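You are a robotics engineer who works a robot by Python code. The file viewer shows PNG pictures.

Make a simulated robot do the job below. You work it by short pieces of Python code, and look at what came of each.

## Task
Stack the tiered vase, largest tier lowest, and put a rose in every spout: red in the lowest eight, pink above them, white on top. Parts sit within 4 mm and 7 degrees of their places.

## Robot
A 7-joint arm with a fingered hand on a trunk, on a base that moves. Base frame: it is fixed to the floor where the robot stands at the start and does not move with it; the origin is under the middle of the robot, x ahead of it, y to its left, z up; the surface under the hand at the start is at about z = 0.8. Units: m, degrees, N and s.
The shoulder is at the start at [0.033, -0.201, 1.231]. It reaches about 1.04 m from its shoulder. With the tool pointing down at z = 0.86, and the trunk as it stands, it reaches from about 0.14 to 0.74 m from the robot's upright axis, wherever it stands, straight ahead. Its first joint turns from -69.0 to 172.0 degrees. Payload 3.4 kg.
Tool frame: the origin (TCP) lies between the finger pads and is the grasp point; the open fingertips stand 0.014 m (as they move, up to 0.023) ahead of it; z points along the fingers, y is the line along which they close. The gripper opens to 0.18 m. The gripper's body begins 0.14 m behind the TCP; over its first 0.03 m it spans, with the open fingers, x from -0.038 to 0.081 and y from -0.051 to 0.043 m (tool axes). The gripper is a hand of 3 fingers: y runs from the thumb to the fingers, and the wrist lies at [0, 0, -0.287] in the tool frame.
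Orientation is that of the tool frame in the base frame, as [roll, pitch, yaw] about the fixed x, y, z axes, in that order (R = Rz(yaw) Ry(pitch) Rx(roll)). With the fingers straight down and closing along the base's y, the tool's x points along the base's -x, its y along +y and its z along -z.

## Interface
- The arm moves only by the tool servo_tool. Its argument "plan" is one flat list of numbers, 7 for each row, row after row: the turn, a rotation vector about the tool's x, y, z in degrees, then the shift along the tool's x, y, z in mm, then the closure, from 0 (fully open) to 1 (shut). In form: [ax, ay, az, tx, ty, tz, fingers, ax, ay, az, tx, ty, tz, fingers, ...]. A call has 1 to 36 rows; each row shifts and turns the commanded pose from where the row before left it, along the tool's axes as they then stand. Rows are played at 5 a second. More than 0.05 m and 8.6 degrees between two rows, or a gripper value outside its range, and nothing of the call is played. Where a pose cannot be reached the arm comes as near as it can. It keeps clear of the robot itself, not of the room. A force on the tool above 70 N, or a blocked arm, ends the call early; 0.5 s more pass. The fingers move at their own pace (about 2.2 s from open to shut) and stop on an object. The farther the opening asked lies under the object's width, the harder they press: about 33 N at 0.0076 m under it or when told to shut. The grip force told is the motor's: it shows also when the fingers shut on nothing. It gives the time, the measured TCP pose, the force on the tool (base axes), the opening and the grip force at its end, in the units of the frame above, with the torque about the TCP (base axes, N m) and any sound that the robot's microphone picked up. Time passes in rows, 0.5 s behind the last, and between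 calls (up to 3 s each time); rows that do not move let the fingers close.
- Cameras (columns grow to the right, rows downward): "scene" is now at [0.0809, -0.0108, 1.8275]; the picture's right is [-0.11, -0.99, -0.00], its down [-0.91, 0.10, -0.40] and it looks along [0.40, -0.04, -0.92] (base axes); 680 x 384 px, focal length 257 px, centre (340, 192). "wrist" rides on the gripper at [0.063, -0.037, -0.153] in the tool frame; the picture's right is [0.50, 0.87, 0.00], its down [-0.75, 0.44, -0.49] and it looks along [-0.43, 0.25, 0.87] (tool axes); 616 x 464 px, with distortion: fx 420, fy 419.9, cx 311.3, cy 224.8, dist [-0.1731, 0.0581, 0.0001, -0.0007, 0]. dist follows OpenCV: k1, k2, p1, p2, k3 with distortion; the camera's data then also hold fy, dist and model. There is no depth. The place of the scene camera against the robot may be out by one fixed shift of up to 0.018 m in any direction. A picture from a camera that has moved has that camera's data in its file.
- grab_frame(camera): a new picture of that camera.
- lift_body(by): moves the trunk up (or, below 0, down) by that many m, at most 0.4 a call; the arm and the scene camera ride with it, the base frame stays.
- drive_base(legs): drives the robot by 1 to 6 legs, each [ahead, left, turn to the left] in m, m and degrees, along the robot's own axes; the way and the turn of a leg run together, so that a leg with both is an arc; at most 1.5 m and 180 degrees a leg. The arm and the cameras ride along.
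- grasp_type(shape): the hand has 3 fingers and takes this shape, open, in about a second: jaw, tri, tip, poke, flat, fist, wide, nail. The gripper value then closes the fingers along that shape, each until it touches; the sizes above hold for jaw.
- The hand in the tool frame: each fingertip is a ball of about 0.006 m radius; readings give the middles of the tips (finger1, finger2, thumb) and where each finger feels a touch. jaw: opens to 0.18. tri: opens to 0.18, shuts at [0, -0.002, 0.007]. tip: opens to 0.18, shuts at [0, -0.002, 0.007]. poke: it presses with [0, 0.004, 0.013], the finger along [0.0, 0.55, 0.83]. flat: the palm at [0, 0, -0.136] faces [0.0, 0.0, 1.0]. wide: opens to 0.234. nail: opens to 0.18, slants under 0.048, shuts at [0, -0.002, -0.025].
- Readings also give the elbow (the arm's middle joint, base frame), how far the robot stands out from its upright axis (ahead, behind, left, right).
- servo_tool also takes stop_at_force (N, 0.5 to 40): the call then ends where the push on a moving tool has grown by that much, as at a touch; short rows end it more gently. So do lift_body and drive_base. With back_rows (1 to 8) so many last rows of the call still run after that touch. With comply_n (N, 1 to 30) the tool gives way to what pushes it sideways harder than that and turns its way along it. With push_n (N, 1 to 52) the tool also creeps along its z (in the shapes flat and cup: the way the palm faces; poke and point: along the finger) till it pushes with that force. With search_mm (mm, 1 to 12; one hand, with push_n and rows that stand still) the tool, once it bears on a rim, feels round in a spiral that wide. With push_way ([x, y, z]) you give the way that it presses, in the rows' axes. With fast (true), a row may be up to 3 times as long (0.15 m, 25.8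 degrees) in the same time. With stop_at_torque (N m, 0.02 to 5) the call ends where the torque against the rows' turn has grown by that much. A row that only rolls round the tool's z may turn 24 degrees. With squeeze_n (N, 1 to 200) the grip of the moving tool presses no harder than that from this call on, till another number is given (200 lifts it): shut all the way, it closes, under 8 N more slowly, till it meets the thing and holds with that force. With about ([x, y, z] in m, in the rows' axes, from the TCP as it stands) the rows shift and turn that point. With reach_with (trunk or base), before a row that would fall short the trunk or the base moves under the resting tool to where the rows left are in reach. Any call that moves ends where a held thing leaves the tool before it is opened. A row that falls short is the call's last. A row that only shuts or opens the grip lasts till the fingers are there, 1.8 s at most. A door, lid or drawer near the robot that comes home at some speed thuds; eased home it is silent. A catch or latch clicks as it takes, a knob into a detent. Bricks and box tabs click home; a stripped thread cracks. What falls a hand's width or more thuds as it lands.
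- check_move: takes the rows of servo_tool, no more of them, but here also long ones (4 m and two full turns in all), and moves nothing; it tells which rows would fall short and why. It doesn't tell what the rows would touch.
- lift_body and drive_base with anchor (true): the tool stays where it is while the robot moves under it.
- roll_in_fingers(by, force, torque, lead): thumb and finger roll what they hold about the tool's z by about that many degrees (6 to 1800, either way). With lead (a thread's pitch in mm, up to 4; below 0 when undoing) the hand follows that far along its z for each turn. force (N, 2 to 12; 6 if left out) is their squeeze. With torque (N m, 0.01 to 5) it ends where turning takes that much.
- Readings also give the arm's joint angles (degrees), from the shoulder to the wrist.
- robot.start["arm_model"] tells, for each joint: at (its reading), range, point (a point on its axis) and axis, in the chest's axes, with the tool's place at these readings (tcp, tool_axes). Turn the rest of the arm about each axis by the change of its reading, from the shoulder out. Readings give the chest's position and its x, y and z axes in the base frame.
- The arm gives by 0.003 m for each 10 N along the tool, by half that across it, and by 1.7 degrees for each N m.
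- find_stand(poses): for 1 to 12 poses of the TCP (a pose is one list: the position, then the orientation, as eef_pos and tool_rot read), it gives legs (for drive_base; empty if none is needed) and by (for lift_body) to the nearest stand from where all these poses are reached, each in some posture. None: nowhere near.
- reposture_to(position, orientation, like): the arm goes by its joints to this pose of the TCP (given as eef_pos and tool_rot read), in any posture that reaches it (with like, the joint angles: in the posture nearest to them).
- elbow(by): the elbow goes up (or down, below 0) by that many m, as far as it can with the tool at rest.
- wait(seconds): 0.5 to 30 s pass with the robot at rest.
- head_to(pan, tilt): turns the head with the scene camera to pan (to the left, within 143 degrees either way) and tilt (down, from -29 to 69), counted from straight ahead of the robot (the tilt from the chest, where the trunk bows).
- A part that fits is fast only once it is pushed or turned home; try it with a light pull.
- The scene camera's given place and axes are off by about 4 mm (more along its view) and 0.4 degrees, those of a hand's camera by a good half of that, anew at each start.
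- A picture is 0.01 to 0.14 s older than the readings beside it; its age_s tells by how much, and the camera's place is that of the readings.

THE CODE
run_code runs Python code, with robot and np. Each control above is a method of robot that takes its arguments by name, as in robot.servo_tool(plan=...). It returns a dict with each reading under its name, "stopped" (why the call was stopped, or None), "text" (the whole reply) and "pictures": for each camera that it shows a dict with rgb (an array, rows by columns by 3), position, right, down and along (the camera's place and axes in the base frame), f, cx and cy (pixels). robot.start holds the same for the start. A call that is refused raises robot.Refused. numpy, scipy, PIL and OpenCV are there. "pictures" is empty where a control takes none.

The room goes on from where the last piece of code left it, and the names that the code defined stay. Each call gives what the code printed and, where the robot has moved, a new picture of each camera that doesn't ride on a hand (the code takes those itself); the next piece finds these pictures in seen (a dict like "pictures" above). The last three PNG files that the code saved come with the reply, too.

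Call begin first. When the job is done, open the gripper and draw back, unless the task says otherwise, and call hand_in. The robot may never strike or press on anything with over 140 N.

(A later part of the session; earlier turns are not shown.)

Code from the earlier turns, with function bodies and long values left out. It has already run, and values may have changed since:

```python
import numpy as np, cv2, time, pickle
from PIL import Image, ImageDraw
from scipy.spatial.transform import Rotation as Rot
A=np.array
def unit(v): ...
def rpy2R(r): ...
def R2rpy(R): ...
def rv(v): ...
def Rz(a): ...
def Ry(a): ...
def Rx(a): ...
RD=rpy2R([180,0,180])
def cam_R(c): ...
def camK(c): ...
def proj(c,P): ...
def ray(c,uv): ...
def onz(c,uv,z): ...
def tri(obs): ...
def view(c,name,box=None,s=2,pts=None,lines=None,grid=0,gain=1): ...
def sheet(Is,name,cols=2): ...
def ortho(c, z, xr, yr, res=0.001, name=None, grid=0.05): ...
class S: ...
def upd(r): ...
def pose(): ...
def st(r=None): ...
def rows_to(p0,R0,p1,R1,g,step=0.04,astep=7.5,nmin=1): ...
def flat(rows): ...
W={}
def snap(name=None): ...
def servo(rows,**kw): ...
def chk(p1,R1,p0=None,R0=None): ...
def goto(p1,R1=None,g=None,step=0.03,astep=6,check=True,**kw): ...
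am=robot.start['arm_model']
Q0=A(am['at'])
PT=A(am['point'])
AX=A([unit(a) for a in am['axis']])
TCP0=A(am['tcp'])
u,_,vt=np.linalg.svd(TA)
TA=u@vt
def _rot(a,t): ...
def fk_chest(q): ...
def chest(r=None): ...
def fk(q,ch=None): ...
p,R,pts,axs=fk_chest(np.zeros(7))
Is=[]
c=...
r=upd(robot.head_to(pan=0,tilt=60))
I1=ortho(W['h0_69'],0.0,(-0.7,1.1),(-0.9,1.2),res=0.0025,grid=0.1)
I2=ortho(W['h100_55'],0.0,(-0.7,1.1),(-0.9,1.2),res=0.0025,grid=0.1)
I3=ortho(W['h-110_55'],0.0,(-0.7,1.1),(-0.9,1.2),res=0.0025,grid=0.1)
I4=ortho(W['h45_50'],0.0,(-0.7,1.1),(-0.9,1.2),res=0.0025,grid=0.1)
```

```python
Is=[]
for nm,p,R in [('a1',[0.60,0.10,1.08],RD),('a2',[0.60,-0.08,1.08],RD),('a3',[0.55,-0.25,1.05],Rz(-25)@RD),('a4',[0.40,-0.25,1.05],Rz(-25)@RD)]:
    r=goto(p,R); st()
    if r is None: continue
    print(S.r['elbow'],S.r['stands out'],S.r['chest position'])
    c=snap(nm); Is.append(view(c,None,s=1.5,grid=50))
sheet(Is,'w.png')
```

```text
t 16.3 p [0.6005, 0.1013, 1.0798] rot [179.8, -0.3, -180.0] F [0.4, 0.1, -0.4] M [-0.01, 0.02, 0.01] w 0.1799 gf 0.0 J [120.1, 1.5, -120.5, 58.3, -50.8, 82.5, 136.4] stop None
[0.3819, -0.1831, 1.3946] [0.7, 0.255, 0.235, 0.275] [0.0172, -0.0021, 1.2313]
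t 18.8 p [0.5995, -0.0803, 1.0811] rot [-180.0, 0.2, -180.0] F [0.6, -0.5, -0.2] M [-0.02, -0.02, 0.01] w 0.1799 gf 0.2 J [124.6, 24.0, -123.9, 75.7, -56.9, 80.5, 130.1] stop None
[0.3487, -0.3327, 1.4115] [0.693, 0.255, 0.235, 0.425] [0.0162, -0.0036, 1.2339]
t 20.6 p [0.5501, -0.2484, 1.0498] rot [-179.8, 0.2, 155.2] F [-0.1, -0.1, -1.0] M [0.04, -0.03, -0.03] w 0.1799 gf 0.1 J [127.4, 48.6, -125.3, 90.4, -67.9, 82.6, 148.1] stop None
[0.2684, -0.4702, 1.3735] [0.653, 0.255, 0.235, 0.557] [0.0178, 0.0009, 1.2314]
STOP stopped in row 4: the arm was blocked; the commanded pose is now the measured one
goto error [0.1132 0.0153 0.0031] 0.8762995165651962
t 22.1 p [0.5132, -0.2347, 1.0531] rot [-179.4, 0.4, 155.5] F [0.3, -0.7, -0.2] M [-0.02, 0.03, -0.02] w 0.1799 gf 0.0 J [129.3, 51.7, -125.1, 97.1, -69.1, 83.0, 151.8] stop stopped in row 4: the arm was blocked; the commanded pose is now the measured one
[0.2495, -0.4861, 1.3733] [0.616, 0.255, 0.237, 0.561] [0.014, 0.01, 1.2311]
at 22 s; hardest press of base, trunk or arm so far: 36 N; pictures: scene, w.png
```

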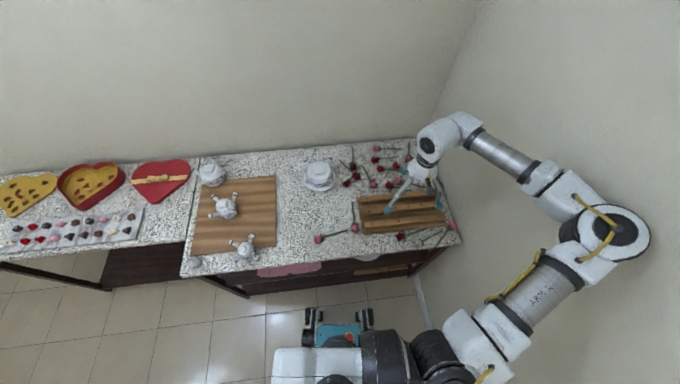

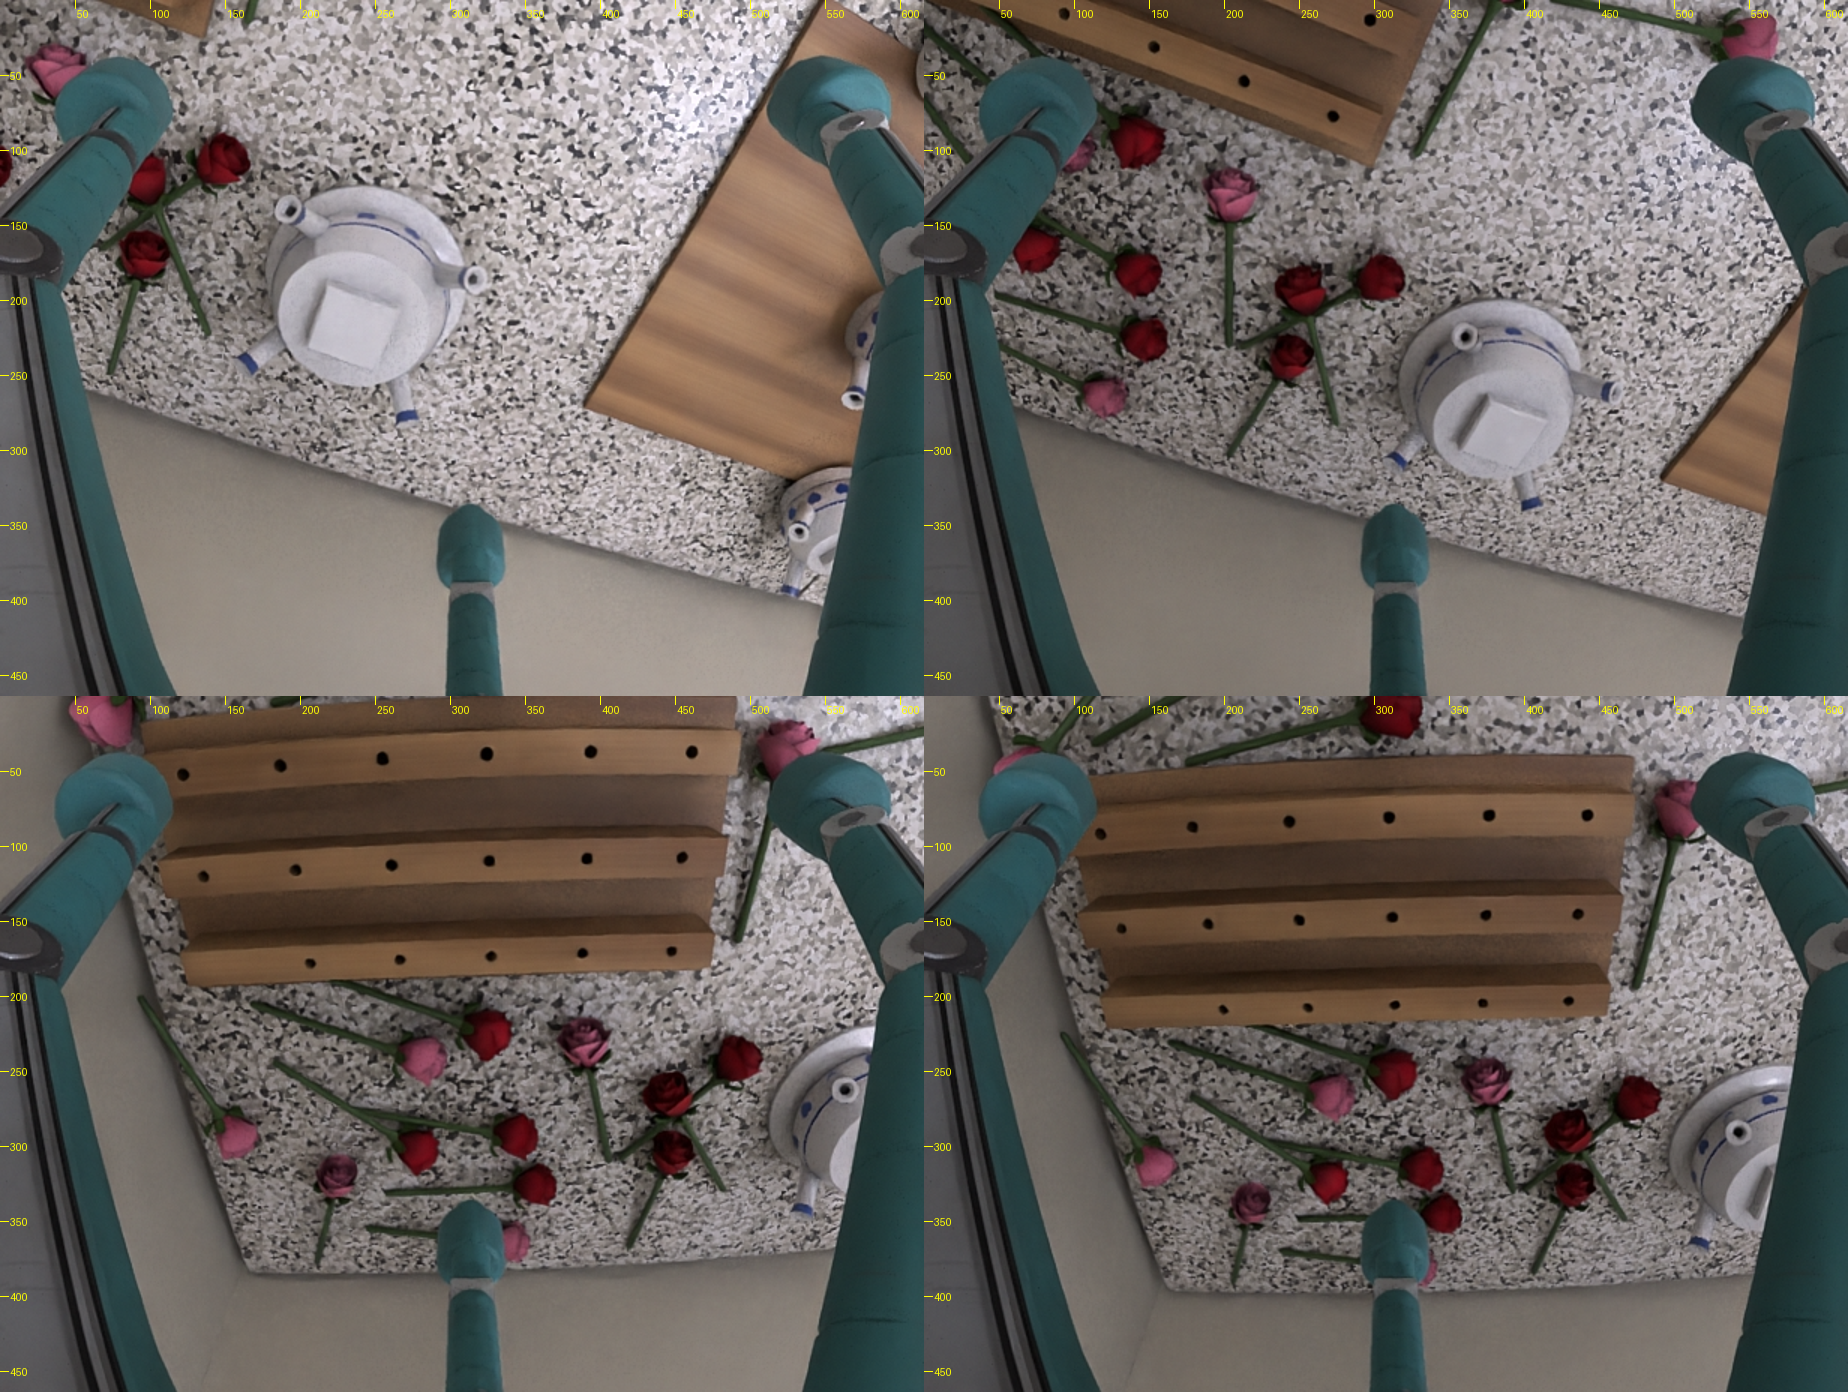

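```python
r=goto([0.56,-0.10,1.08],Rz(-15)@RD,check=False,step=0.025); st()
print(S.r['elbow'],S.r['stands out'],S.r['chest position'],S.r['robot x, y, heading'])
r=goto([0.50,0.05,1.12],RD); st()
print(S.r['elbow'],S.r['stands out'],S.r['chest position'],S.r['robot x, y, heading'])
```

```text
goto error [ 0.001  -0.0082 -0.0004] 0.49999963445851153
t 24.7 p [0.561, -0.1082, 1.0796] rot [179.6, 0.0, 164.7] F [-0.3, 0.5, 0.1] M [0.03, -0.01, 0.03] w 0.1799 gf 0.1 J [124.7, 32.0, -119.1, 85.3, -62.2, 82.5, 149.9] stop None
[0.3319, -0.3824, 1.3992] [0.662, 0.256, 0.236, 0.473] [0.018, -0.0048, 1.2327] [0.0005, 0.0029, 0.2]
goto error [ 0.002   0.0035 -0.0023] 0.30011623122819175
t 27.3 p [0.502, 0.0535, 1.1177] rot [-179.9, -0.2, -179.8] F [-0.1, 0.3, -0.7] M [-0.03, 0.02, 0.0] w 0.1799 gf 0.0 J [125.4, 15.3, -110.7, 83.7, -57.3, 84.2, 150.7] stop None
[0.3572, -0.2721, 1.4296] [0.609, 0.256, 0.236, 0.357] [0.0184, -0.0024, 1.2316] [0.0005, 0.0031, 0.2]
at 27 s; hardest press of base, trunk or arm so far: 38 N; pictures: scene
```

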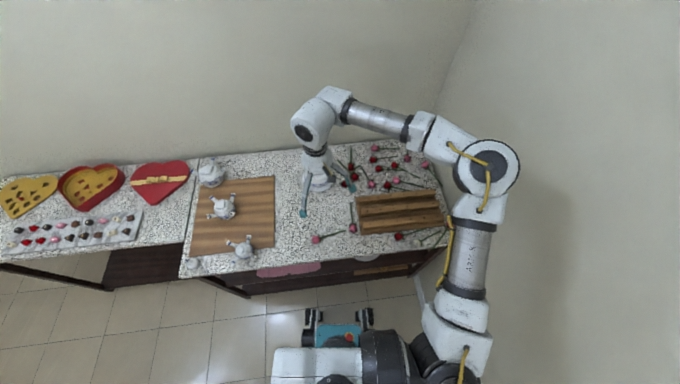

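```python
def grip(g,n=1,**kw):
    r=servo([[0,0,0,0,0,0,g]]*n,**kw); return r
FT={}
Is=[]
for sh in ['jaw','tri','tip','nail']:
    r=upd(robot.grasp_type(shape=sh)); S.g=0
    FT[sh]=[]
    for g in [0,0.2,0.4,0.6,0.7,0.8,0.9,0.95,1.0]:
        r=grip(g,2,squeeze_n=10)
        FT[sh].append((g,r['gripper_width'],r['fingertips']))
        print(sh,g,r['gripper_width'],r['gripper_force'],(A(r['fingertips'])*1000).round(1).tolist())
        if g in (0.8,1.0): Is.append(view(snap('f_%s_%.1f'%(sh,g)),None,s=0.75))
    grip(0,2)
sheet(Is,'w.png',cols=4)
print(r['text'])
```

```text
jaw 0 0.1799 0.0 [[83.3, 48.4, 7.1], [-82.7, 48.3, 7.2], [0.0, -95.3, 7.1]]
jaw 0.2 0.1453 0.1 [[66.6, 39.5, 7.0], [-67.3, 39.2, 7.3], [0.6, -77.9, 8.1]]
jaw 0.4 0.108 0.0 [[52.2, 29.5, 7.6], [-51.9, 30.3, 6.9], [-0.3, -60.5, 7.3]]
jaw 0.6 0.0714 0.1 [[37.1, 20.7, 8.7], [-36.7, 20.5, 8.2], [0.4, -42.9, 7.1]]
jaw 0.7 0.0483 0.1 [[25.3, 14.5, 7.1], [-24.0, 14.8, 5.3], [0.2, -31.0, 7.5]]
jaw 0.8 0.0361 0.1 [[20.7, 12.5, 6.9], [-21.3, 11.7, 6.7], [0.0, -24.1, 7.0]]
jaw 0.9 0.0184 0.1 [[14.0, 7.3, 7.0], [-13.6, 7.6, 6.7], [0.3, -15.1, 7.6]]
jaw 0.95 0.0074 0.2 [[9.1, 4.9, 6.8], [-9.1, 5.0, 8.4], [0.1, -10.9, 7.2]]
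jaw 1.0 0.0 10.0 [[3.8, 3.4, 6.9], [-4.5, 3.0, 8.1], [-0.4, -4.8, 7.1]]
tri 0 0.1799 0.1 [[83.2, 47.6, 7.3], [-84.6, 47.9, 7.7], [-0.7, -97.1, 6.6]]
tri 0.2 0.1431 0.0 [[68.5, 38.6, 6.6], [-68.3, 39.3, 7.9], [0.5, -78.0, 7.6]]
tri 0.4 0.1065 0.1 [[51.6, 30.6, 6.7], [-51.4, 29.7, 6.8], [0.3, -59.8, 6.7]]
tri 0.6 0.0711 0.1 [[37.8, 21.3, 8.5], [-36.0, 20.7, 7.1], [0.1, -41.7, 7.7]]
tri 0.7 0.0523 0.2 [[27.5, 17.1, 7.3], [-28.8, 16.4, 7.3], [0.2, -33.4, 7.6]]
tri 0.8 0.0357 0.0 [[20.9, 12.7, 7.5], [-20.5, 12.8, 6.4], [-0.8, -24.4, 7.0]]
tri 0.9 0.017 0.0 [[12.9, 7.3, 6.9], [-13.1, 7.2, 6.5], [0.4, -15.0, 7.5]]
tri 0.95 0.0097 0.1 [[9.1, 5.0, 7.4], [-9.9, 4.8, 7.0], [-0.3, -10.8, 7.2]]
tri 1.0 0.0 10.2 [[3.4, 1.8, 7.6], [-4.0, 3.0, 7.7], [-0.8, -5.2, 7.1]]
tip 0 0.1797 0.1 [[82.7, 47.9, 6.7], [-84.6, 47.7, 8.0], [-0.3, -96.7, 8.6]]
tip 0.2 0.143 0.0 [[67.5, 38.3, 6.7], [-66.8, 39.5, 7.4], [0.4, -78.6, 7.4]]
tip 0.4 0.1075 0.1 [[51.8, 30.0, 8.4], [-51.7, 30.3, 7.6], [-0.4, -60.3, 7.2]]
tip 0.6 0.0705 0.0 [[36.2, 22.1, 7.9], [-37.2, 20.2, 6.6], [0.3, -41.7, 8.4]]
tip 0.7 0.0529 0.1 [[29.6, 15.7, 7.4], [-27.7, 16.4, 7.2], [0.4, -32.7, 7.5]]
tip 0.8 0.0371 0.0 [[20.9, 11.2, 6.4], [-20.9, 11.9, 7.4], [-0.3, -25.0, 7.1]]
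tip 0.9 0.0174 0.0 [[13.1, 7.4, 6.8], [-13.2, 7.4, 7.6], [0.2, -15.5, 6.7]]
tip 0.95 0.0095 0.0 [[9.5, 5.0, 7.6], [-8.2, 4.3, 7.1], [0.2, -11.3, 7.4]]
tip 1.0 0.0 9.8 [[4.1, 2.1, 7.5], [-4.1, 2.1, 7.7], [0.2, -5.3, 6.3]]
nail 0 0.1794 0.0 [[83.1, 47.6, 6.9], [-83.1, 48.5, 7.0], [-0.5, -96.0, 7.3]]
nail 0.2 0.1448 0.1 [[66.6, 38.8, 7.6], [-67.9, 39.3, 6.7], [0.3, -78.1, 7.5]]
nail 0.4 0.1087 0.1 [[52.3, 29.6, 6.8], [-52.3, 29.4, 7.2], [-0.1, -60.9, 8.0]]
nail 0.6 0.0723 0.1 [[36.3, 20.7, 6.8], [-36.2, 20.6, 7.5], [-0.6, -42.6, 7.2]]
nail 0.7 0.0539 0.2 [[27.9, 16.0, -17.3], [-28.9, 15.6, -16.8], [-0.6, -33.3, -16.2]]
nail 0.8 0.0347 0.0 [[20.7, 12.6, -24.3], [-20.4, 11.5, -24.7], [0.0, -24.6, -23.8]]
nail 0.9 0.018 0.1 [[13.4, 7.9, -24.7], [-13.4, 7.6, -24.7], [0.1, -15.4, -23.9]]
nail 0.95 0.0072 0.0 [[7.2, 3.8, -26.6], [-6.5, 3.8, -26.8], [0.1, -8.2, -26.1]]
nail 1.0 0.0 10.1 [[5.4, 2.9, -24.6], [-5.1, 2.8, -24.7], [0.3, -3.8, -25.4]]
clock: 77.3
eef_pos: [0.502, 0.0532, 1.1178]
tool_rot: [180.0, -0.2, -179.9]
contact_force: [0.0, -0.8, -0.1]
mean force: [-0.15, 0.12, -0.34]
moment: [0.01, -0.03, 0.01]
gripper_width: 0.0
gripper_force: 10.1
shape: nail
fingertips: [[0.0054, 0.0029, -0.0246], [-0.0051, 0.0028, -0.0247], [0.0003, -0.0038, -0.0254]]
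joint angles: [125.4, 15.4, -110.7, 83.8, -57.4, 84.1, 150.7]
elbow: [0.3574, -0.2722, 1.4275]
joints allow a turn about the tool's z of: [40.0, -330.0]
trunk travel left (down, up): [-0.338, 0.204]
robot x, y, heading: [0.0005, 0.0031, 0.2]
stands out: [0.609, 0.256, 0.236, 0.357]
chest position: [0.0183, -0.0025, 1.2316]
chest axes: [[0.9989, 0.001, -0.0467], [-0.0009, 1.0, 0.0024], [0.0468, -0.0023, 0.9989]]
head pan, tilt: [0.0, 60.0]
hardest press of base, trunk or arm so far: 38 N
stops so far: 1
at 79 s; hardest press of base, trunk or arm so far: 38 N; pictures: scene, w.png
```

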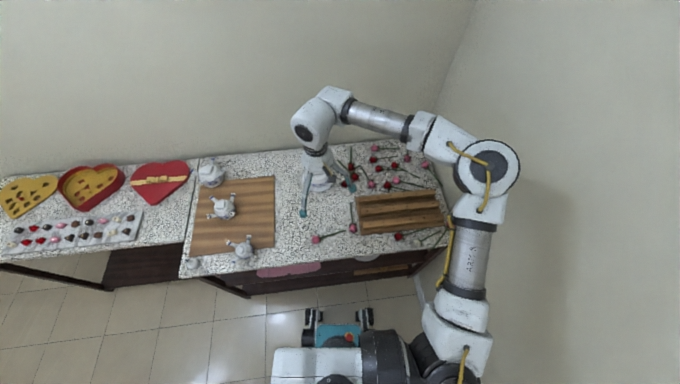

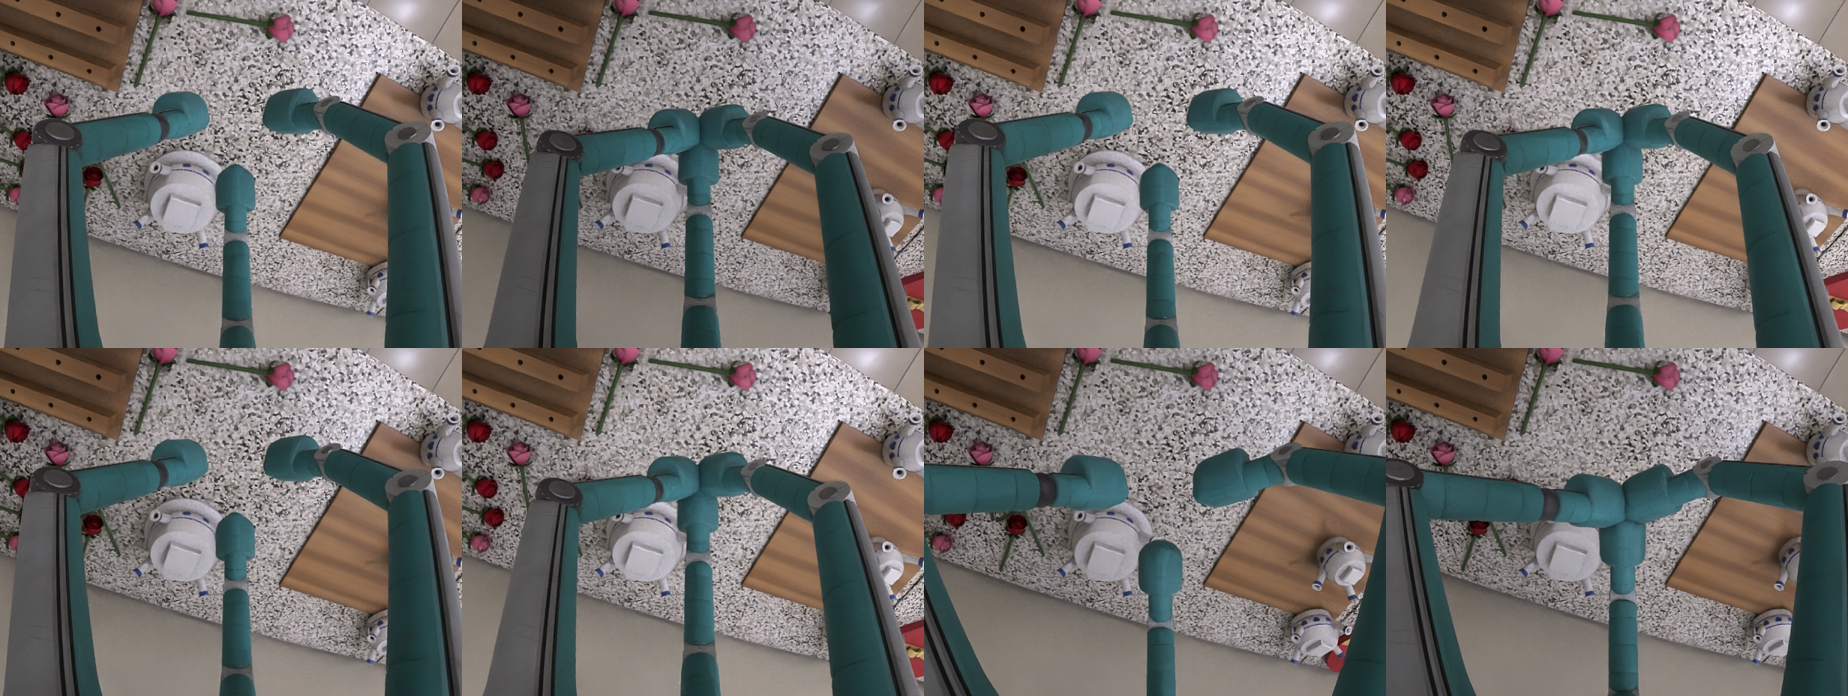

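```python
r=upd(robot.grasp_type(shape='jaw')); S.g=0
def toolcam(c):
    d=dict(c); p,R=c['tp'],c['tR']
    d['position']=R.T@(c['position']-p)
    for k in ['right','down','along']: d[k]=R.T@c[k]
    return d
for k in ['a1','a2','a3','f_jaw_1.0']:
    t=toolcam(W[k]); print(t['position'],t['right'],t['down'],t['along'])
def planeview(c,o,ex,ey,xr,yr,res=0.0003,grid=0.01):
    xs=np.arange(xr[0],xr[1],res); ys=np.arange(yr[0],yr[1],res)
    X,Y=np.meshgrid(xs,ys); P=A(o)+X.reshape(-1,1)*A(ex)+Y.reshape(-1,1)*A(ey)
    q=proj(c,P).astype(np.float32); Q=(P-c['position'])@cam_R(c)
    q[(Q[:,2]<0.01)|(np.hypot(Q[:,0],Q[:,1])>1.7*Q[:,2])]=-10
    im=cv2.remap(c['rgb'],q[:,0].reshape(X.shape),q[:,1].reshape(X.shape),cv2.INTER_CUBIC)
    I=Image.fromarray(im); d=ImageDraw.Draw(I)
    if grid:
        for x in np.arange(np.ceil(xr[0]/grid)*grid,xr[1],grid):
            a=(x-xr[0])/res; d.text((a-8,2),'%d'%round(x*1000),fill=(255,255,0))
            for y in np.arange(np.ceil(yr[0]/grid)*grid,yr[1],grid):
                b=(y-yr[0])/res; d.line([a-2,b,a+2,b],fill=(0,255,255)); d.line([a,b-2,a,b+2],fill=(0,255,255))
        for y in np.arange(np.ceil(yr[0]/grid)*grid,yr[1],grid):
            d.text((2,(y-yr[0])/res-5),'%d'%round(y*1000),fill=(255,255,0))
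    return I
Is=[planeview(toolcam(W[k]),[0,0,0],[0,1,0],[0,0,1],(-0.12,0.03),(-0.15,0.04),res=0.00025) for k in ['f_jaw_1.0','f_jaw_0.8','a1']]
sheet(Is,'p.png',cols=3)
t=toolcam(W['f_jaw_1.0'])
view(t,'w.png',s=2,pts=t['tips'],lines=[np.linspace([-0.1,0,0.007],[0.03,0,0.007],20)])
```

```text
[ 0.0629 -0.0377 -0.1523] [0.4982 0.8671 0.0016] [-0.7537  0.434  -0.4936] [-0.4287  0.2448  0.8697]
[ 0.0616 -0.0369 -0.151 ] [0.5002 0.866  0.0011] [-0.7544  0.4363 -0.4904] [-0.4251  0.2445  0.8715]
[ 0.0625 -0.0357 -0.1536] [ 0.5     0.8661 -0.0016] [-0.7535  0.4341 -0.4938] [-0.4269  0.2482  0.8695]
[ 0.063  -0.0381 -0.1534] [0.4998 0.8662 0.0017] [-0.7534  0.4357 -0.4924] [-0.4273  0.2448  0.8704]
at 80 s; hardest press of base, trunk or arm so far: 38 N; pictures: scene, p.png, w.png
```

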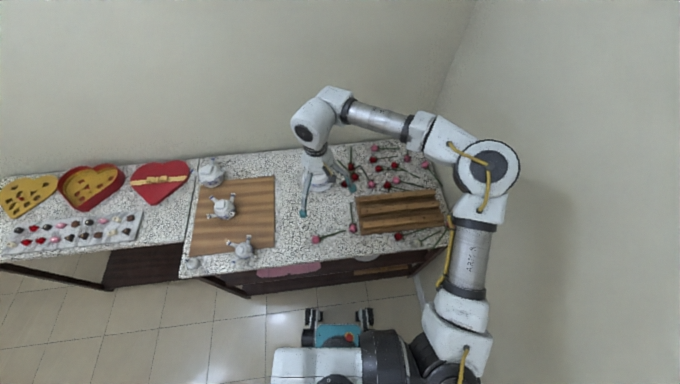

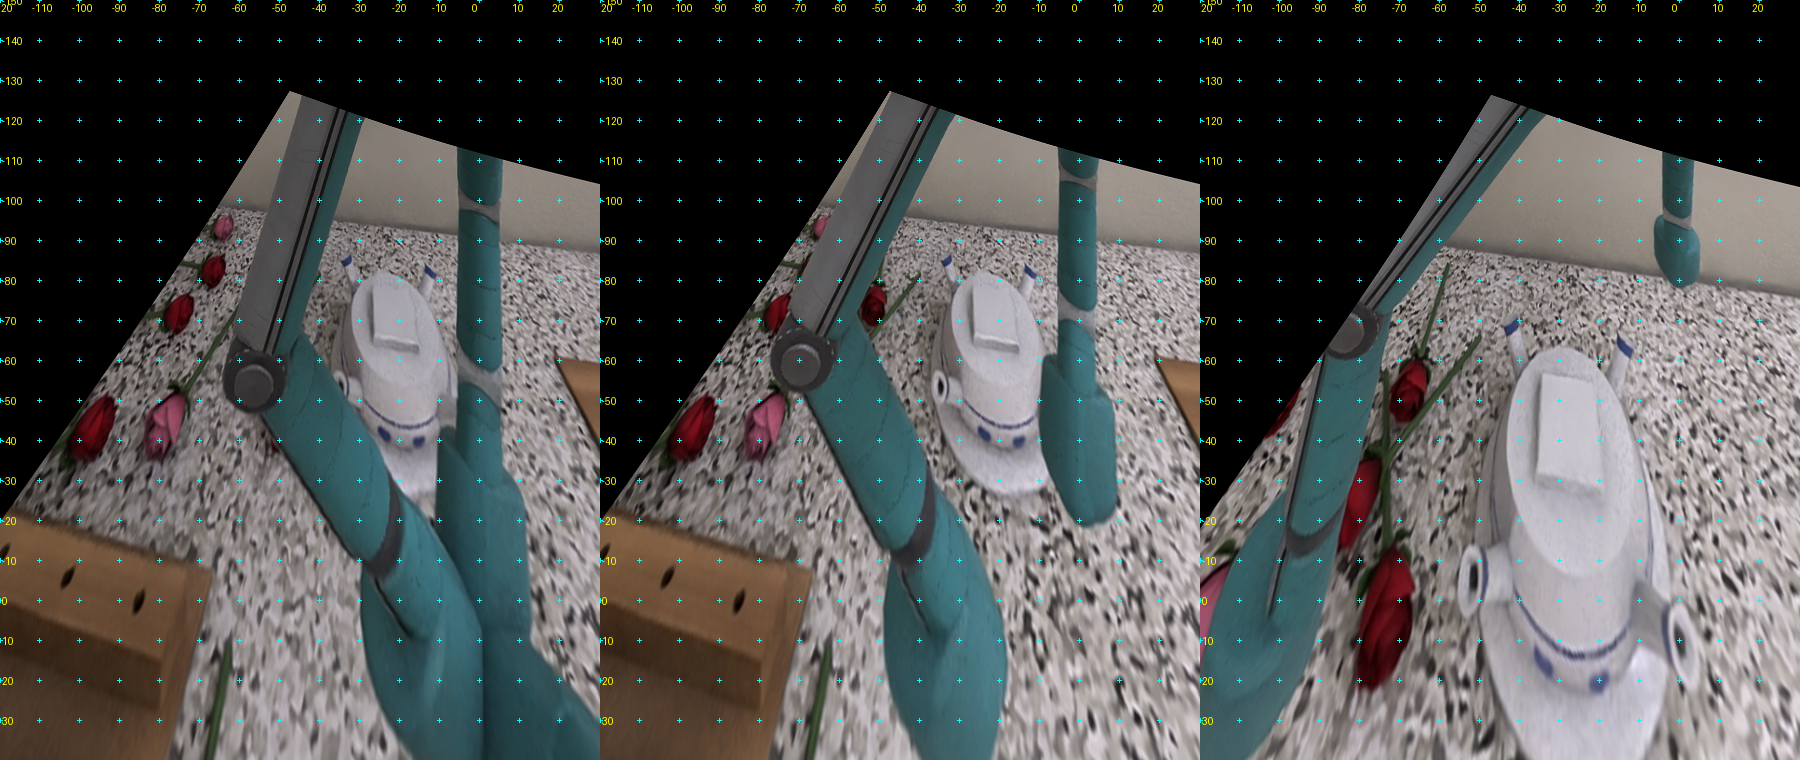

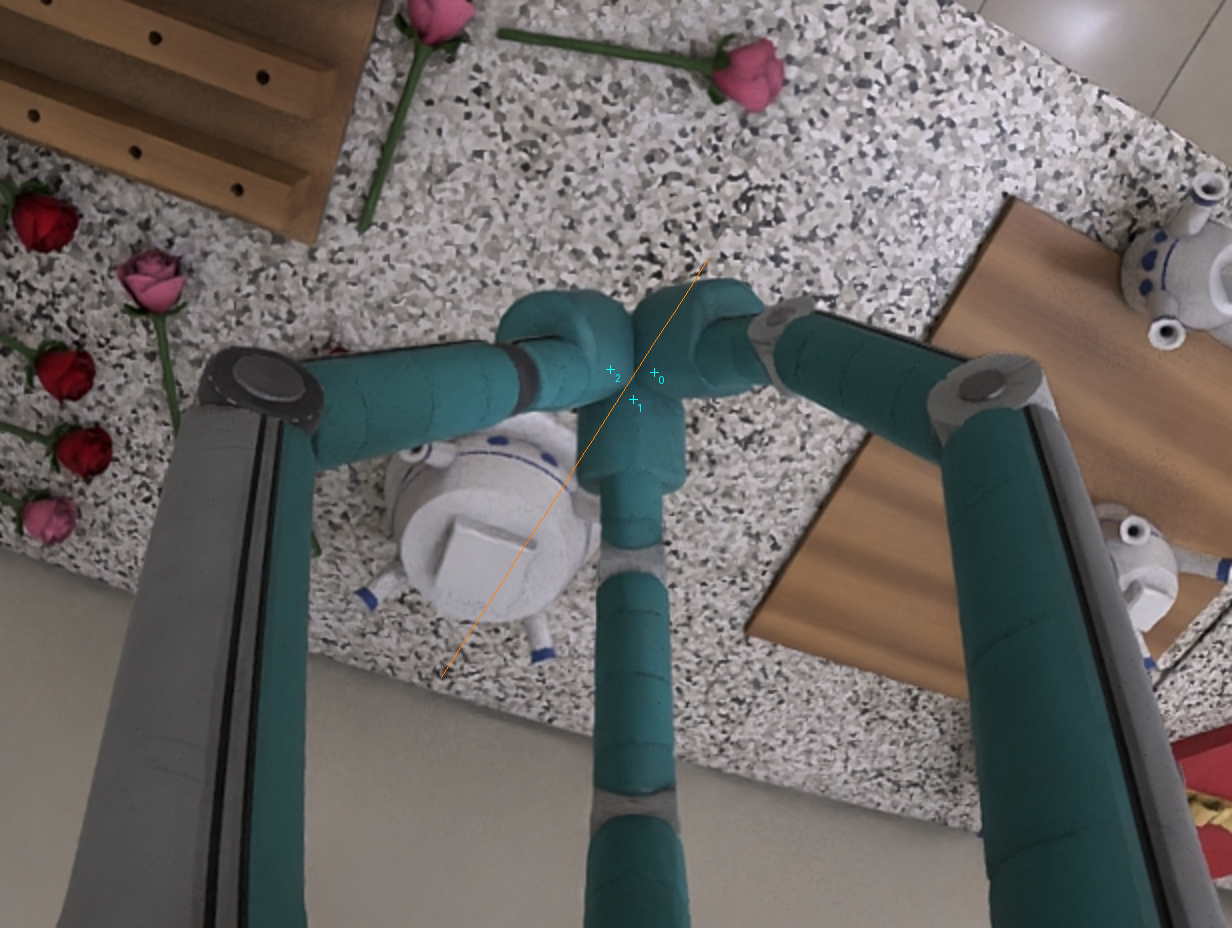

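```python
def orth_arr(c,z,xr,yr,res):
    xs=np.arange(xr[1],xr[0],-res); ys=np.arange(yr[1],yr[0],-res)
    X,Y=np.meshgrid(xs,ys,indexing='ij'); P=np.stack([X.ravel(),Y.ravel(),np.full(X.size,z)],1)
    q=proj(c,P).astype(np.float32); Q=(P-c['position'])@cam_R(c)
    bad=(Q[:,2]<0.01)|(np.hypot(Q[:,0],Q[:,1])>1.3*Q[:,2])|(q[:,0]<2)|(q[:,1]<2)|(q[:,0]>c['rgb'].shape[1]-3)|(q[:,1]>c['rgb'].shape[0]-3)
    q[bad]=-10
    im=cv2.remap(c['rgb'],q[:,0].reshape(X.shape),q[:,1].reshape(X.shape),cv2.INTER_CUBIC)
    return im,(~bad).reshape(X.shape),xs,ys
def match(c1,c2,z=0.8,res=0.001,xr=(0.3,1.0),yr=(-0.5,0.7),h=12,sr=14,stepp=16,thr=0.7):
    a,ma,xs,ys=orth_arr(c1,z,xr,yr,res); b,mb,_,_=orth_arr(c2,z,xr,yr,res)
    ga=cv2.cvtColor(a,cv2.COLOR_RGB2GRAY).astype(np.float32); gb=cv2.cvtColor(b,cv2.COLOR_RGB2GRAY).astype(np.float32)
    sat=lambda im:(im.max(2).astype(int)-im.min(2))>32
    ma=ma&~sat(a); mb2=mb&~sat(b)
    ga=cv2.GaussianBlur(ga,(0,0),0.8)-cv2.GaussianBlur(ga,(0,0),5); gb=cv2.GaussianBlur(gb,(0,0),0.8)-cv2.GaussianBlur(gb,(0,0),5)
    o1=[];o2=[]
    for i in range(h+sr,len(xs)-h-sr-1,stepp):
        for j in range(h+sr,len(ys)-h-sr-1,stepp):
            if ma[i-h:i+h+1,j-h:j+h+1].mean()<0.99 or mb2[i-h:i+h+1,j-h:j+h+1].mean()<0.97: continue
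            T=ga[i-h:i+h+1,j-h:j+h+1]
            if T.std()<7: continue
            M=cv2.matchTemplate(gb[i-h-sr:i+h+sr+1,j-h-sr:j+h+sr+1],T,cv2.TM_CCOEFF_NORMED)
            u,v=np.unravel_index(M.argmax(),M.shape)
            if M[u,v]<thr or min(u,v)==0 or max(u,v)==2*sr: continue
            du=.5*(M[u-1,v]-M[u+1,v])/(M[u-1,v]-2*M[u,v]+M[u+1,v]); dv=.5*(M[u,v-1]-M[u,v+1])/(M[u,v-1]-2*M[u,v]+M[u,v+1])
            o1.append([xs[i],ys[j],z]); o2.append([xs[i]-(u+du-sr)*res,ys[j]-(v+dv-sr)*res,z])
    if not o1: return np.zeros((0,2)),np.zeros((0,2))
    return proj(c1,o1),proj(c2,o2)
for a,b in [('a1','a2'),('w0','a1'),('w0','a2'),('a2','a3'),('a1','f_jaw_1.0')]:
    u1,u2=match(W[a],W[b])
    X=A([tri([(W[a],p),(W[b],q)])[0] for p,q in zip(u1,u2)]); e=A([tri([(W[a],p),(W[b],q)])[1][0] for p,q in zip(u1,u2)])
    print(a,b,len(u1),np.percentile(X[:,2],[10,50,90]) if len(X) else None,np.median(e) if len(e) else None)
I1=ortho(W['a1'],0.8,(0.55,1.05),(-0.2,0.45),res=0.0007)
I2=ortho(W['a3'],0.8,(0.5,1.05),(-0.55,0.1),res=0.0007)
sheet([I1,I2],'o.png')
```

```text
a1 a2 529 [0.7908 0.7938 0.799 ] 0.7
w0 a1 595 [0.7732 0.7817 0.7882] 0.4
w0 a2 562 [0.7893 0.7929 0.7959] 0.3
a2 a3 298 [0.7967 0.7987 0.8011] 1.0
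a1 f_jaw_1.0 385 [0.787  0.7907 0.7963] 0.5
at 80 s; hardest press of base, trunk or arm so far: 38 N; pictures: o.png
```

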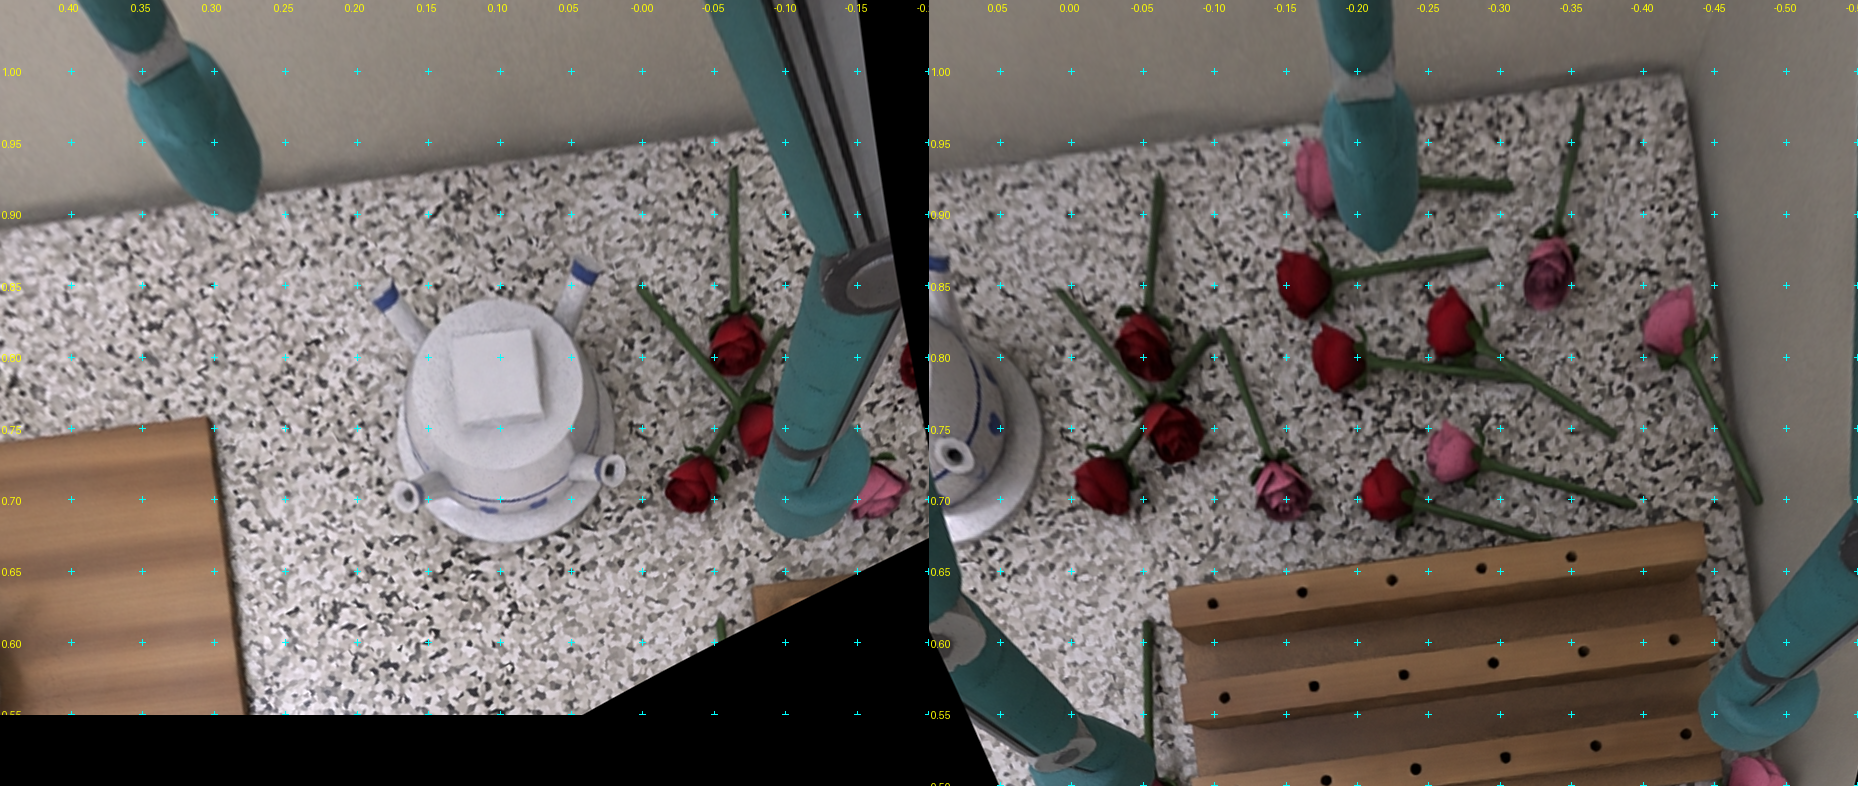

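```python
TH=7.0; RT=Rz(-TH)   # base -> table frame
def toT(c):
    if c.get('T'): return c
    d=dict(c)
    for k in ['position','right','down','along','tp']:
        if k in d: d[k]=RT@A(d[k],float)
    if 'tR' in d: d['tR']=RT@d['tR']
    d['T']=True; return d
W['w0']['tp']=A(robot.start['eef_pos']); W['w0']['tR']=rpy2R(robot.start['tool_rot'])
for k in list(W): W[k]=toT(W[k])
def pose(): return RT@A(S.r['eef_pos'],float), RT@rpy2R(S.r['tool_rot'])
def chest(r=None):
    r=r or S.r
    C=A(r['chest axes']).T; u,_,vt=np.linalg.svd(C); return RT@A(r['chest position'],float),RT@u@vt
def basepose():
    x,y,h=S.r['robot x, y, heading']; p=RT@A([x,y,0]); return A([p[0],p[1],h-TH])
def Q(): return A(S.r['joint angles'],float)
LOG=[]
def upd(r):
    if 'eef_pos' in r:
        S.r=r; LOG.append({k:v for k,v in r.items() if k not in('pictures','text')})
    return r
def snap(name=None):
    r=robot.grab_frame(camera='wrist'); c=toT(r['pictures']['wrist'])
    c['tp'],c['tR']=pose(); c['tips']=S.r.get('fingertips'); c['q']=Q(); c['ch']=chest(); c['base']=basepose()
    if name: W[name]=c
    return c
def ssnap(name=None):
    c=toT(robot.grab_frame(camera='scene')['pictures']['scene'])
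    if name: W[name]=c
    return c
def st(r=None):
    r=r or S.r; p,R=pose()
    print('t',r['clock'],'p',p,'rpy',R2rpy(R).round(1),'F',(RT@A(r['contact_force'])).round(1),'w',r['gripper_width'],'gf',r['gripper_force'],'J',r['joint angles'],'elb',(RT@A(r['elbow'])).round(3),'base',basepose().round(3),r['stopped'] or '')
def jac(q,ch):
    p,R,pts,axs=fk(q,ch)
    return p,R,np.vstack([np.cross(axs,p-pts).T,axs.T]),pts,axs
def track(q,p1,R1,ch,n=None,k0=0.0):
    q=A(q,float).copy(); p0,R0,_,_=fk(q,ch); dv=Rot.from_matrix(R1@R0.T).as_rotvec()
    if n is None: n=int(max(2,np.linalg.norm(p1-p0)/0.02,np.linalg.norm(dv)/0.06))
    out=[]
    for i in range(1,n+1):
        pt=p0+(p1-p0)*i/n; Rt=Rot.from_rotvec(dv*i/n).as_matrix()@R0
        for it in range(3):
            p,R,J,_,_=jac(q,ch); e=np.r_[pt-p,Rot.from_matrix(Rt@R.T).as_rotvec()]
            q+=np.degrees(J.T@np.linalg.solve(J@J.T+1e-5*np.eye(6),e))
        out.append(q.copy())
    return A(out)
QS=A([[133.8, 8.0, -114.6, 83.9, -47.0, 80.9, 153.1],[120.1, 1.5, -120.5, 58.3, -50.8, 82.5, 136.4],[124.6, 24.0, -123.9, 75.7, -56.9, 80.5, 130.1],[127.4, 48.6, -125.3, 90.4, -67.9, 82.6, 148.1],[129.3, 51.7, -125.1, 97.1, -69.1, 83.0, 151.8],[124.7, 32.0, -119.1, 85.3, -62.2, 82.5, 149.9],[125.4, 15.3, -110.7, 83.7, -57.3, 84.2, 150.7]])
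ch=chest()
for a,b in zip(QS[:-1],QS[1:]):
    p1,R1,pts,_=fk(b,ch); q=track(a,p1,R1,ch)[-1]
    print(q.round(1),b,(fk(q,ch)[2][3]-pts[3]).round(3))
st()
```

```text
[ 120.4    1.4 -121.    58.4  -50.3   82.3  136.2] [ 120.1    1.5 -120.5   58.3  -50.8   82.5  136.4] [-0.001  0.001  0.001]
[ 124.6   24.  -123.9   75.7  -56.9   80.5  130.1] [ 124.6   24.  -123.9   75.7  -56.9   80.5  130.1] [-0.  0.  0.]
[ 132.4   46.2 -133.4   90.8  -63.6   78.5  146.3] [ 127.4   48.6 -125.3   90.4  -67.9   82.6  148.1] [-0.003  0.01   0.023]
[ 129.6   51.6 -125.6   97.1  -68.9   82.7  151.7] [ 129.3   51.7 -125.1   97.1  -69.1   83.   151.8] [-0.     0.001  0.001]
[ 124.8   32.  -119.2   85.3  -62.1   82.5  149.9] [ 124.7   32.  -119.1   85.3  -62.2   82.5  149.9] [-0.  0.  0.]
[ 126.    15.1 -111.5   83.8  -56.6   83.7  150.4] [ 125.4   15.3 -110.7   83.7  -57.3   84.2  150.7] [-0.002  0.001  0.003]
t 79.6 p [ 0.5047 -0.0084  1.1178] rpy [180.   -0.2 173.1] F [-0.3  0.4  0.4] w 0.1789 gf 0.2 J [125.4, 15.4, -110.7, 83.8, -57.4, 84.1, 150.7] elb [ 0.322 -0.314  1.427] base [ 0.001  0.003 -6.8  ]
at 80 s; hardest press of base, trunk or arm so far: 38 N; pictures: none, as the robot has not moved
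```

```python
UW=0.945; VW=-0.565; ZT=0.797; UF=0.345
FD=[A([0.866,0.5,0]),A([-0.866,0.5,0]),A([0,-1,0.])]
def rtip(g): return 0.096-0.090*g
def hand_spheres(g):
    r=rtip(g); out=[]
    rk=0.055+ (r-0.005)*0.42; zk=-0.055-(r-0.005)*0.14
    for d in FD:
        tip=d*r+A([0,0,0.007]); pad=d*(r+0.006+0.004*g)+A([0,0,-0.004]); j2=d*(r*0.8+0.021)+A([0,0,-0.016]); k=d*rk+A([0,0,zk]); b=d*0.038+A([0,0,-0.135])
        out+=[(tip,0.007),(pad,0.011),(j2,0.009)]
        for t in (0.25,0.5,0.75,1.0): out.append((j2+(k-j2)*t,0.009+0.002*t))
        for t in (0.2,0.4,0.6,0.8,1.0): out.append((k+(b-k)*t,0.012))
    out+=[(A([0,0,-0.17]),0.052),(A([0,0,-0.21]),0.048),(A([0.066,-0.039,-0.16]),0.026),(A([0,0,-0.25]),0.05)]
    return A([o[0] for o in out]),A([o[1] for o in out])
def arm_spheres(q,ch,g):
    p,R,pts,axs=fk(q,ch); C=[];r=[]
    sh,el,wr=pts[1],pts[3],pts[5]
    f0=pts[4]+axs[4]*((wr-pts[4])@axs[4])
    C+=[sh,el,wr,f0]; r+=[0.105,0.095,0.07,0.06]
    for t in (0.3,0.55,0.8): C.append(sh+(el-sh)*t); r.append(0.07)
    for t in (0,0.33,0.66): C.append(pts[4]+(f0-pts[4])*t); r.append(0.06)
    hc,hr=hand_spheres(g)
    return np.vstack([A(C),hc@R.T+p]),np.r_[r,hr],len(C)
OBST=[]   # upright cylinders (u,v,r,ztop)
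def clear(q,ch,g):
    C,r,n=arm_spheres(q,ch,g)
    d={'back':(UW-C[:,0]-r).min(),'right':(C[:,1]-r-VW).min()}
    du=np.maximum(UF-C[:n,0],0); dz=np.maximum(C[:n,2]-ZT,0)
    d['table']=(np.hypot(du,dz)-r[:n]).min()
    for k,(u,v,rr,zt) in enumerate(OBST):
        d['o%d'%k]=(np.hypot(np.maximum(np.hypot(C[:n,0]-u,C[:n,1]-v)-rr,0),np.maximum(C[:n,2]-zt,0))-r[:n]).min()
    return d
def minclear(qs,ch,g):
    ds=[clear(q,ch,g) for q in qs]
    return {k:round(float(min(d[k] for d in ds)),3) for k in ds[0]}
def goto(p1,R1=None,g=None,step=0.03,astep=6,check=True,margin=0.025,**kw):
    p,R=pose(); p1=A(p1,float)
    if R1 is None: R1=R
    if g is None: g=S.g
    if check:
        t=chk(p1,R1)
        if not t.startswith('every row is in reach'):
            print('NOT MOVED:',t.split('\n')[0]); return None
        ch=chest(); pf,Rf,_,_=fk(Q(),ch)
        qs=track(Q(),p1+(pf-p),R1,ch); mc=minclear(qs,ch,min(g,S.g))
        if min(mc.values())<margin:
            print('NOT MOVED: clearance',mc); return None
    r=servo(rows_to(p,R,p1,R1,g,step,astep),**kw)
    p,R=pose(); e=np.linalg.norm(p-p1); ea=np.degrees(Rot.from_matrix(R.T@R1).magnitude())
    if e>0.004 or ea>1.5: print('goto error',p-p1,ea)
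    return r
def drive(u,v,h=0,**kw):
    b=basepose(); legs=[]
    if abs(h-b[2])>0.6: legs.append([0,0,float(h-b[2])]); hh=h
    else: hh=b[2]
    d=Rz(-hh)@A([u-b[0],v-b[1],0])
    if np.hypot(d[0],d[1])>0.003: legs.append([float(d[0]),float(d[1]),0])
    if not legs: return
    r=upd(robot.drive_base(legs=legs,**kw))
    if r['stopped']: print('STOP',r['stopped'])
    return r
print([ (round(k,3)) for k in clear(QS[4],ch,0).values()])
r=drive(0.02,0.45); st()
upd(robot.head_to(pan=0,tilt=69))
Is=[]
for nm,p,R in [('b1',[0.50,0.42,1.08],RD),('b2',[0.36,0.42,1.05],RD),('b3',[0.62,0.42,1.08],RD),('b4',[0.50,0.25,1.08],RD)]:
    r=goto(p,R); st()
    if r is None: continue
    c=snap(nm); Is.append(view(c,None,s=1.5,grid=50))
sheet(Is,'w.png')
```

```text
[np.float64(0.351), np.float64(-0.044), np.float64(0.444)]
t 83.8 p [0.5199 0.512  1.1186] rpy [-179.6   -0.1 -179.8] F [ 0.2  0.6 -0.7] w 0.1789 gf 0.0 J [125.4, 15.8, -110.7, 84.2, -57.4, 84.1, 150.6] elb [0.376 0.178 1.429] base [0.019 0.453 0.1  ] 
t 87.3 p [0.5004 0.4195 1.0799] rpy [-179.7    0.  -179.9] F [ 0.7 -0.7 -0.9] w 0.1789 gf 0.0 J [125.2, 28.0, -113.3, 97.1, -62.5, 81.3, 150.9] elb [0.359 0.098 1.413] base [0.025 0.452 0.2  ] 
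goto error [-0.0008  0.0147  0.0014] 0.5196990831241631
t 90.1 p [0.3592 0.4347 1.0514] rpy [-179.5   -0.1 -179.9] F [ 0.2  0.3 -0.2] w 0.1789 gf 0.1 J [129.2, 28.7, -111.8, 120.6, -63.1, 73.5, 171.5] elb [0.342 0.092 1.43 ] base [0.018 0.457 0.1  ] 
t 93.2 p [0.621  0.4178 1.0786] rpy [179.8   0.  180. ] F [-0.1 -0.2 -0.3] w 0.1789 gf 0.0 J [118.9, 20.9, -113.9, 72.1, -62.6, 85.2, 134.8] elb [0.392 0.142 1.384] base [0.018 0.457 0.1  ] 
t 95.1 p [0.4994 0.2475 1.079 ] rpy [179.8   0.1 180. ] F [0.8 0.4 0.2] w 0.1789 gf 0.2 J [129.3, 50.9, -118.1, 103.2, -68.2, 86.8, 136.0] elb [ 0.272 -0.028  1.377] base [0.018 0.457 0.1  ]
at 95 s; hardest press of base, trunk or arm so far: 38 N; pictures: scene, w.png
```

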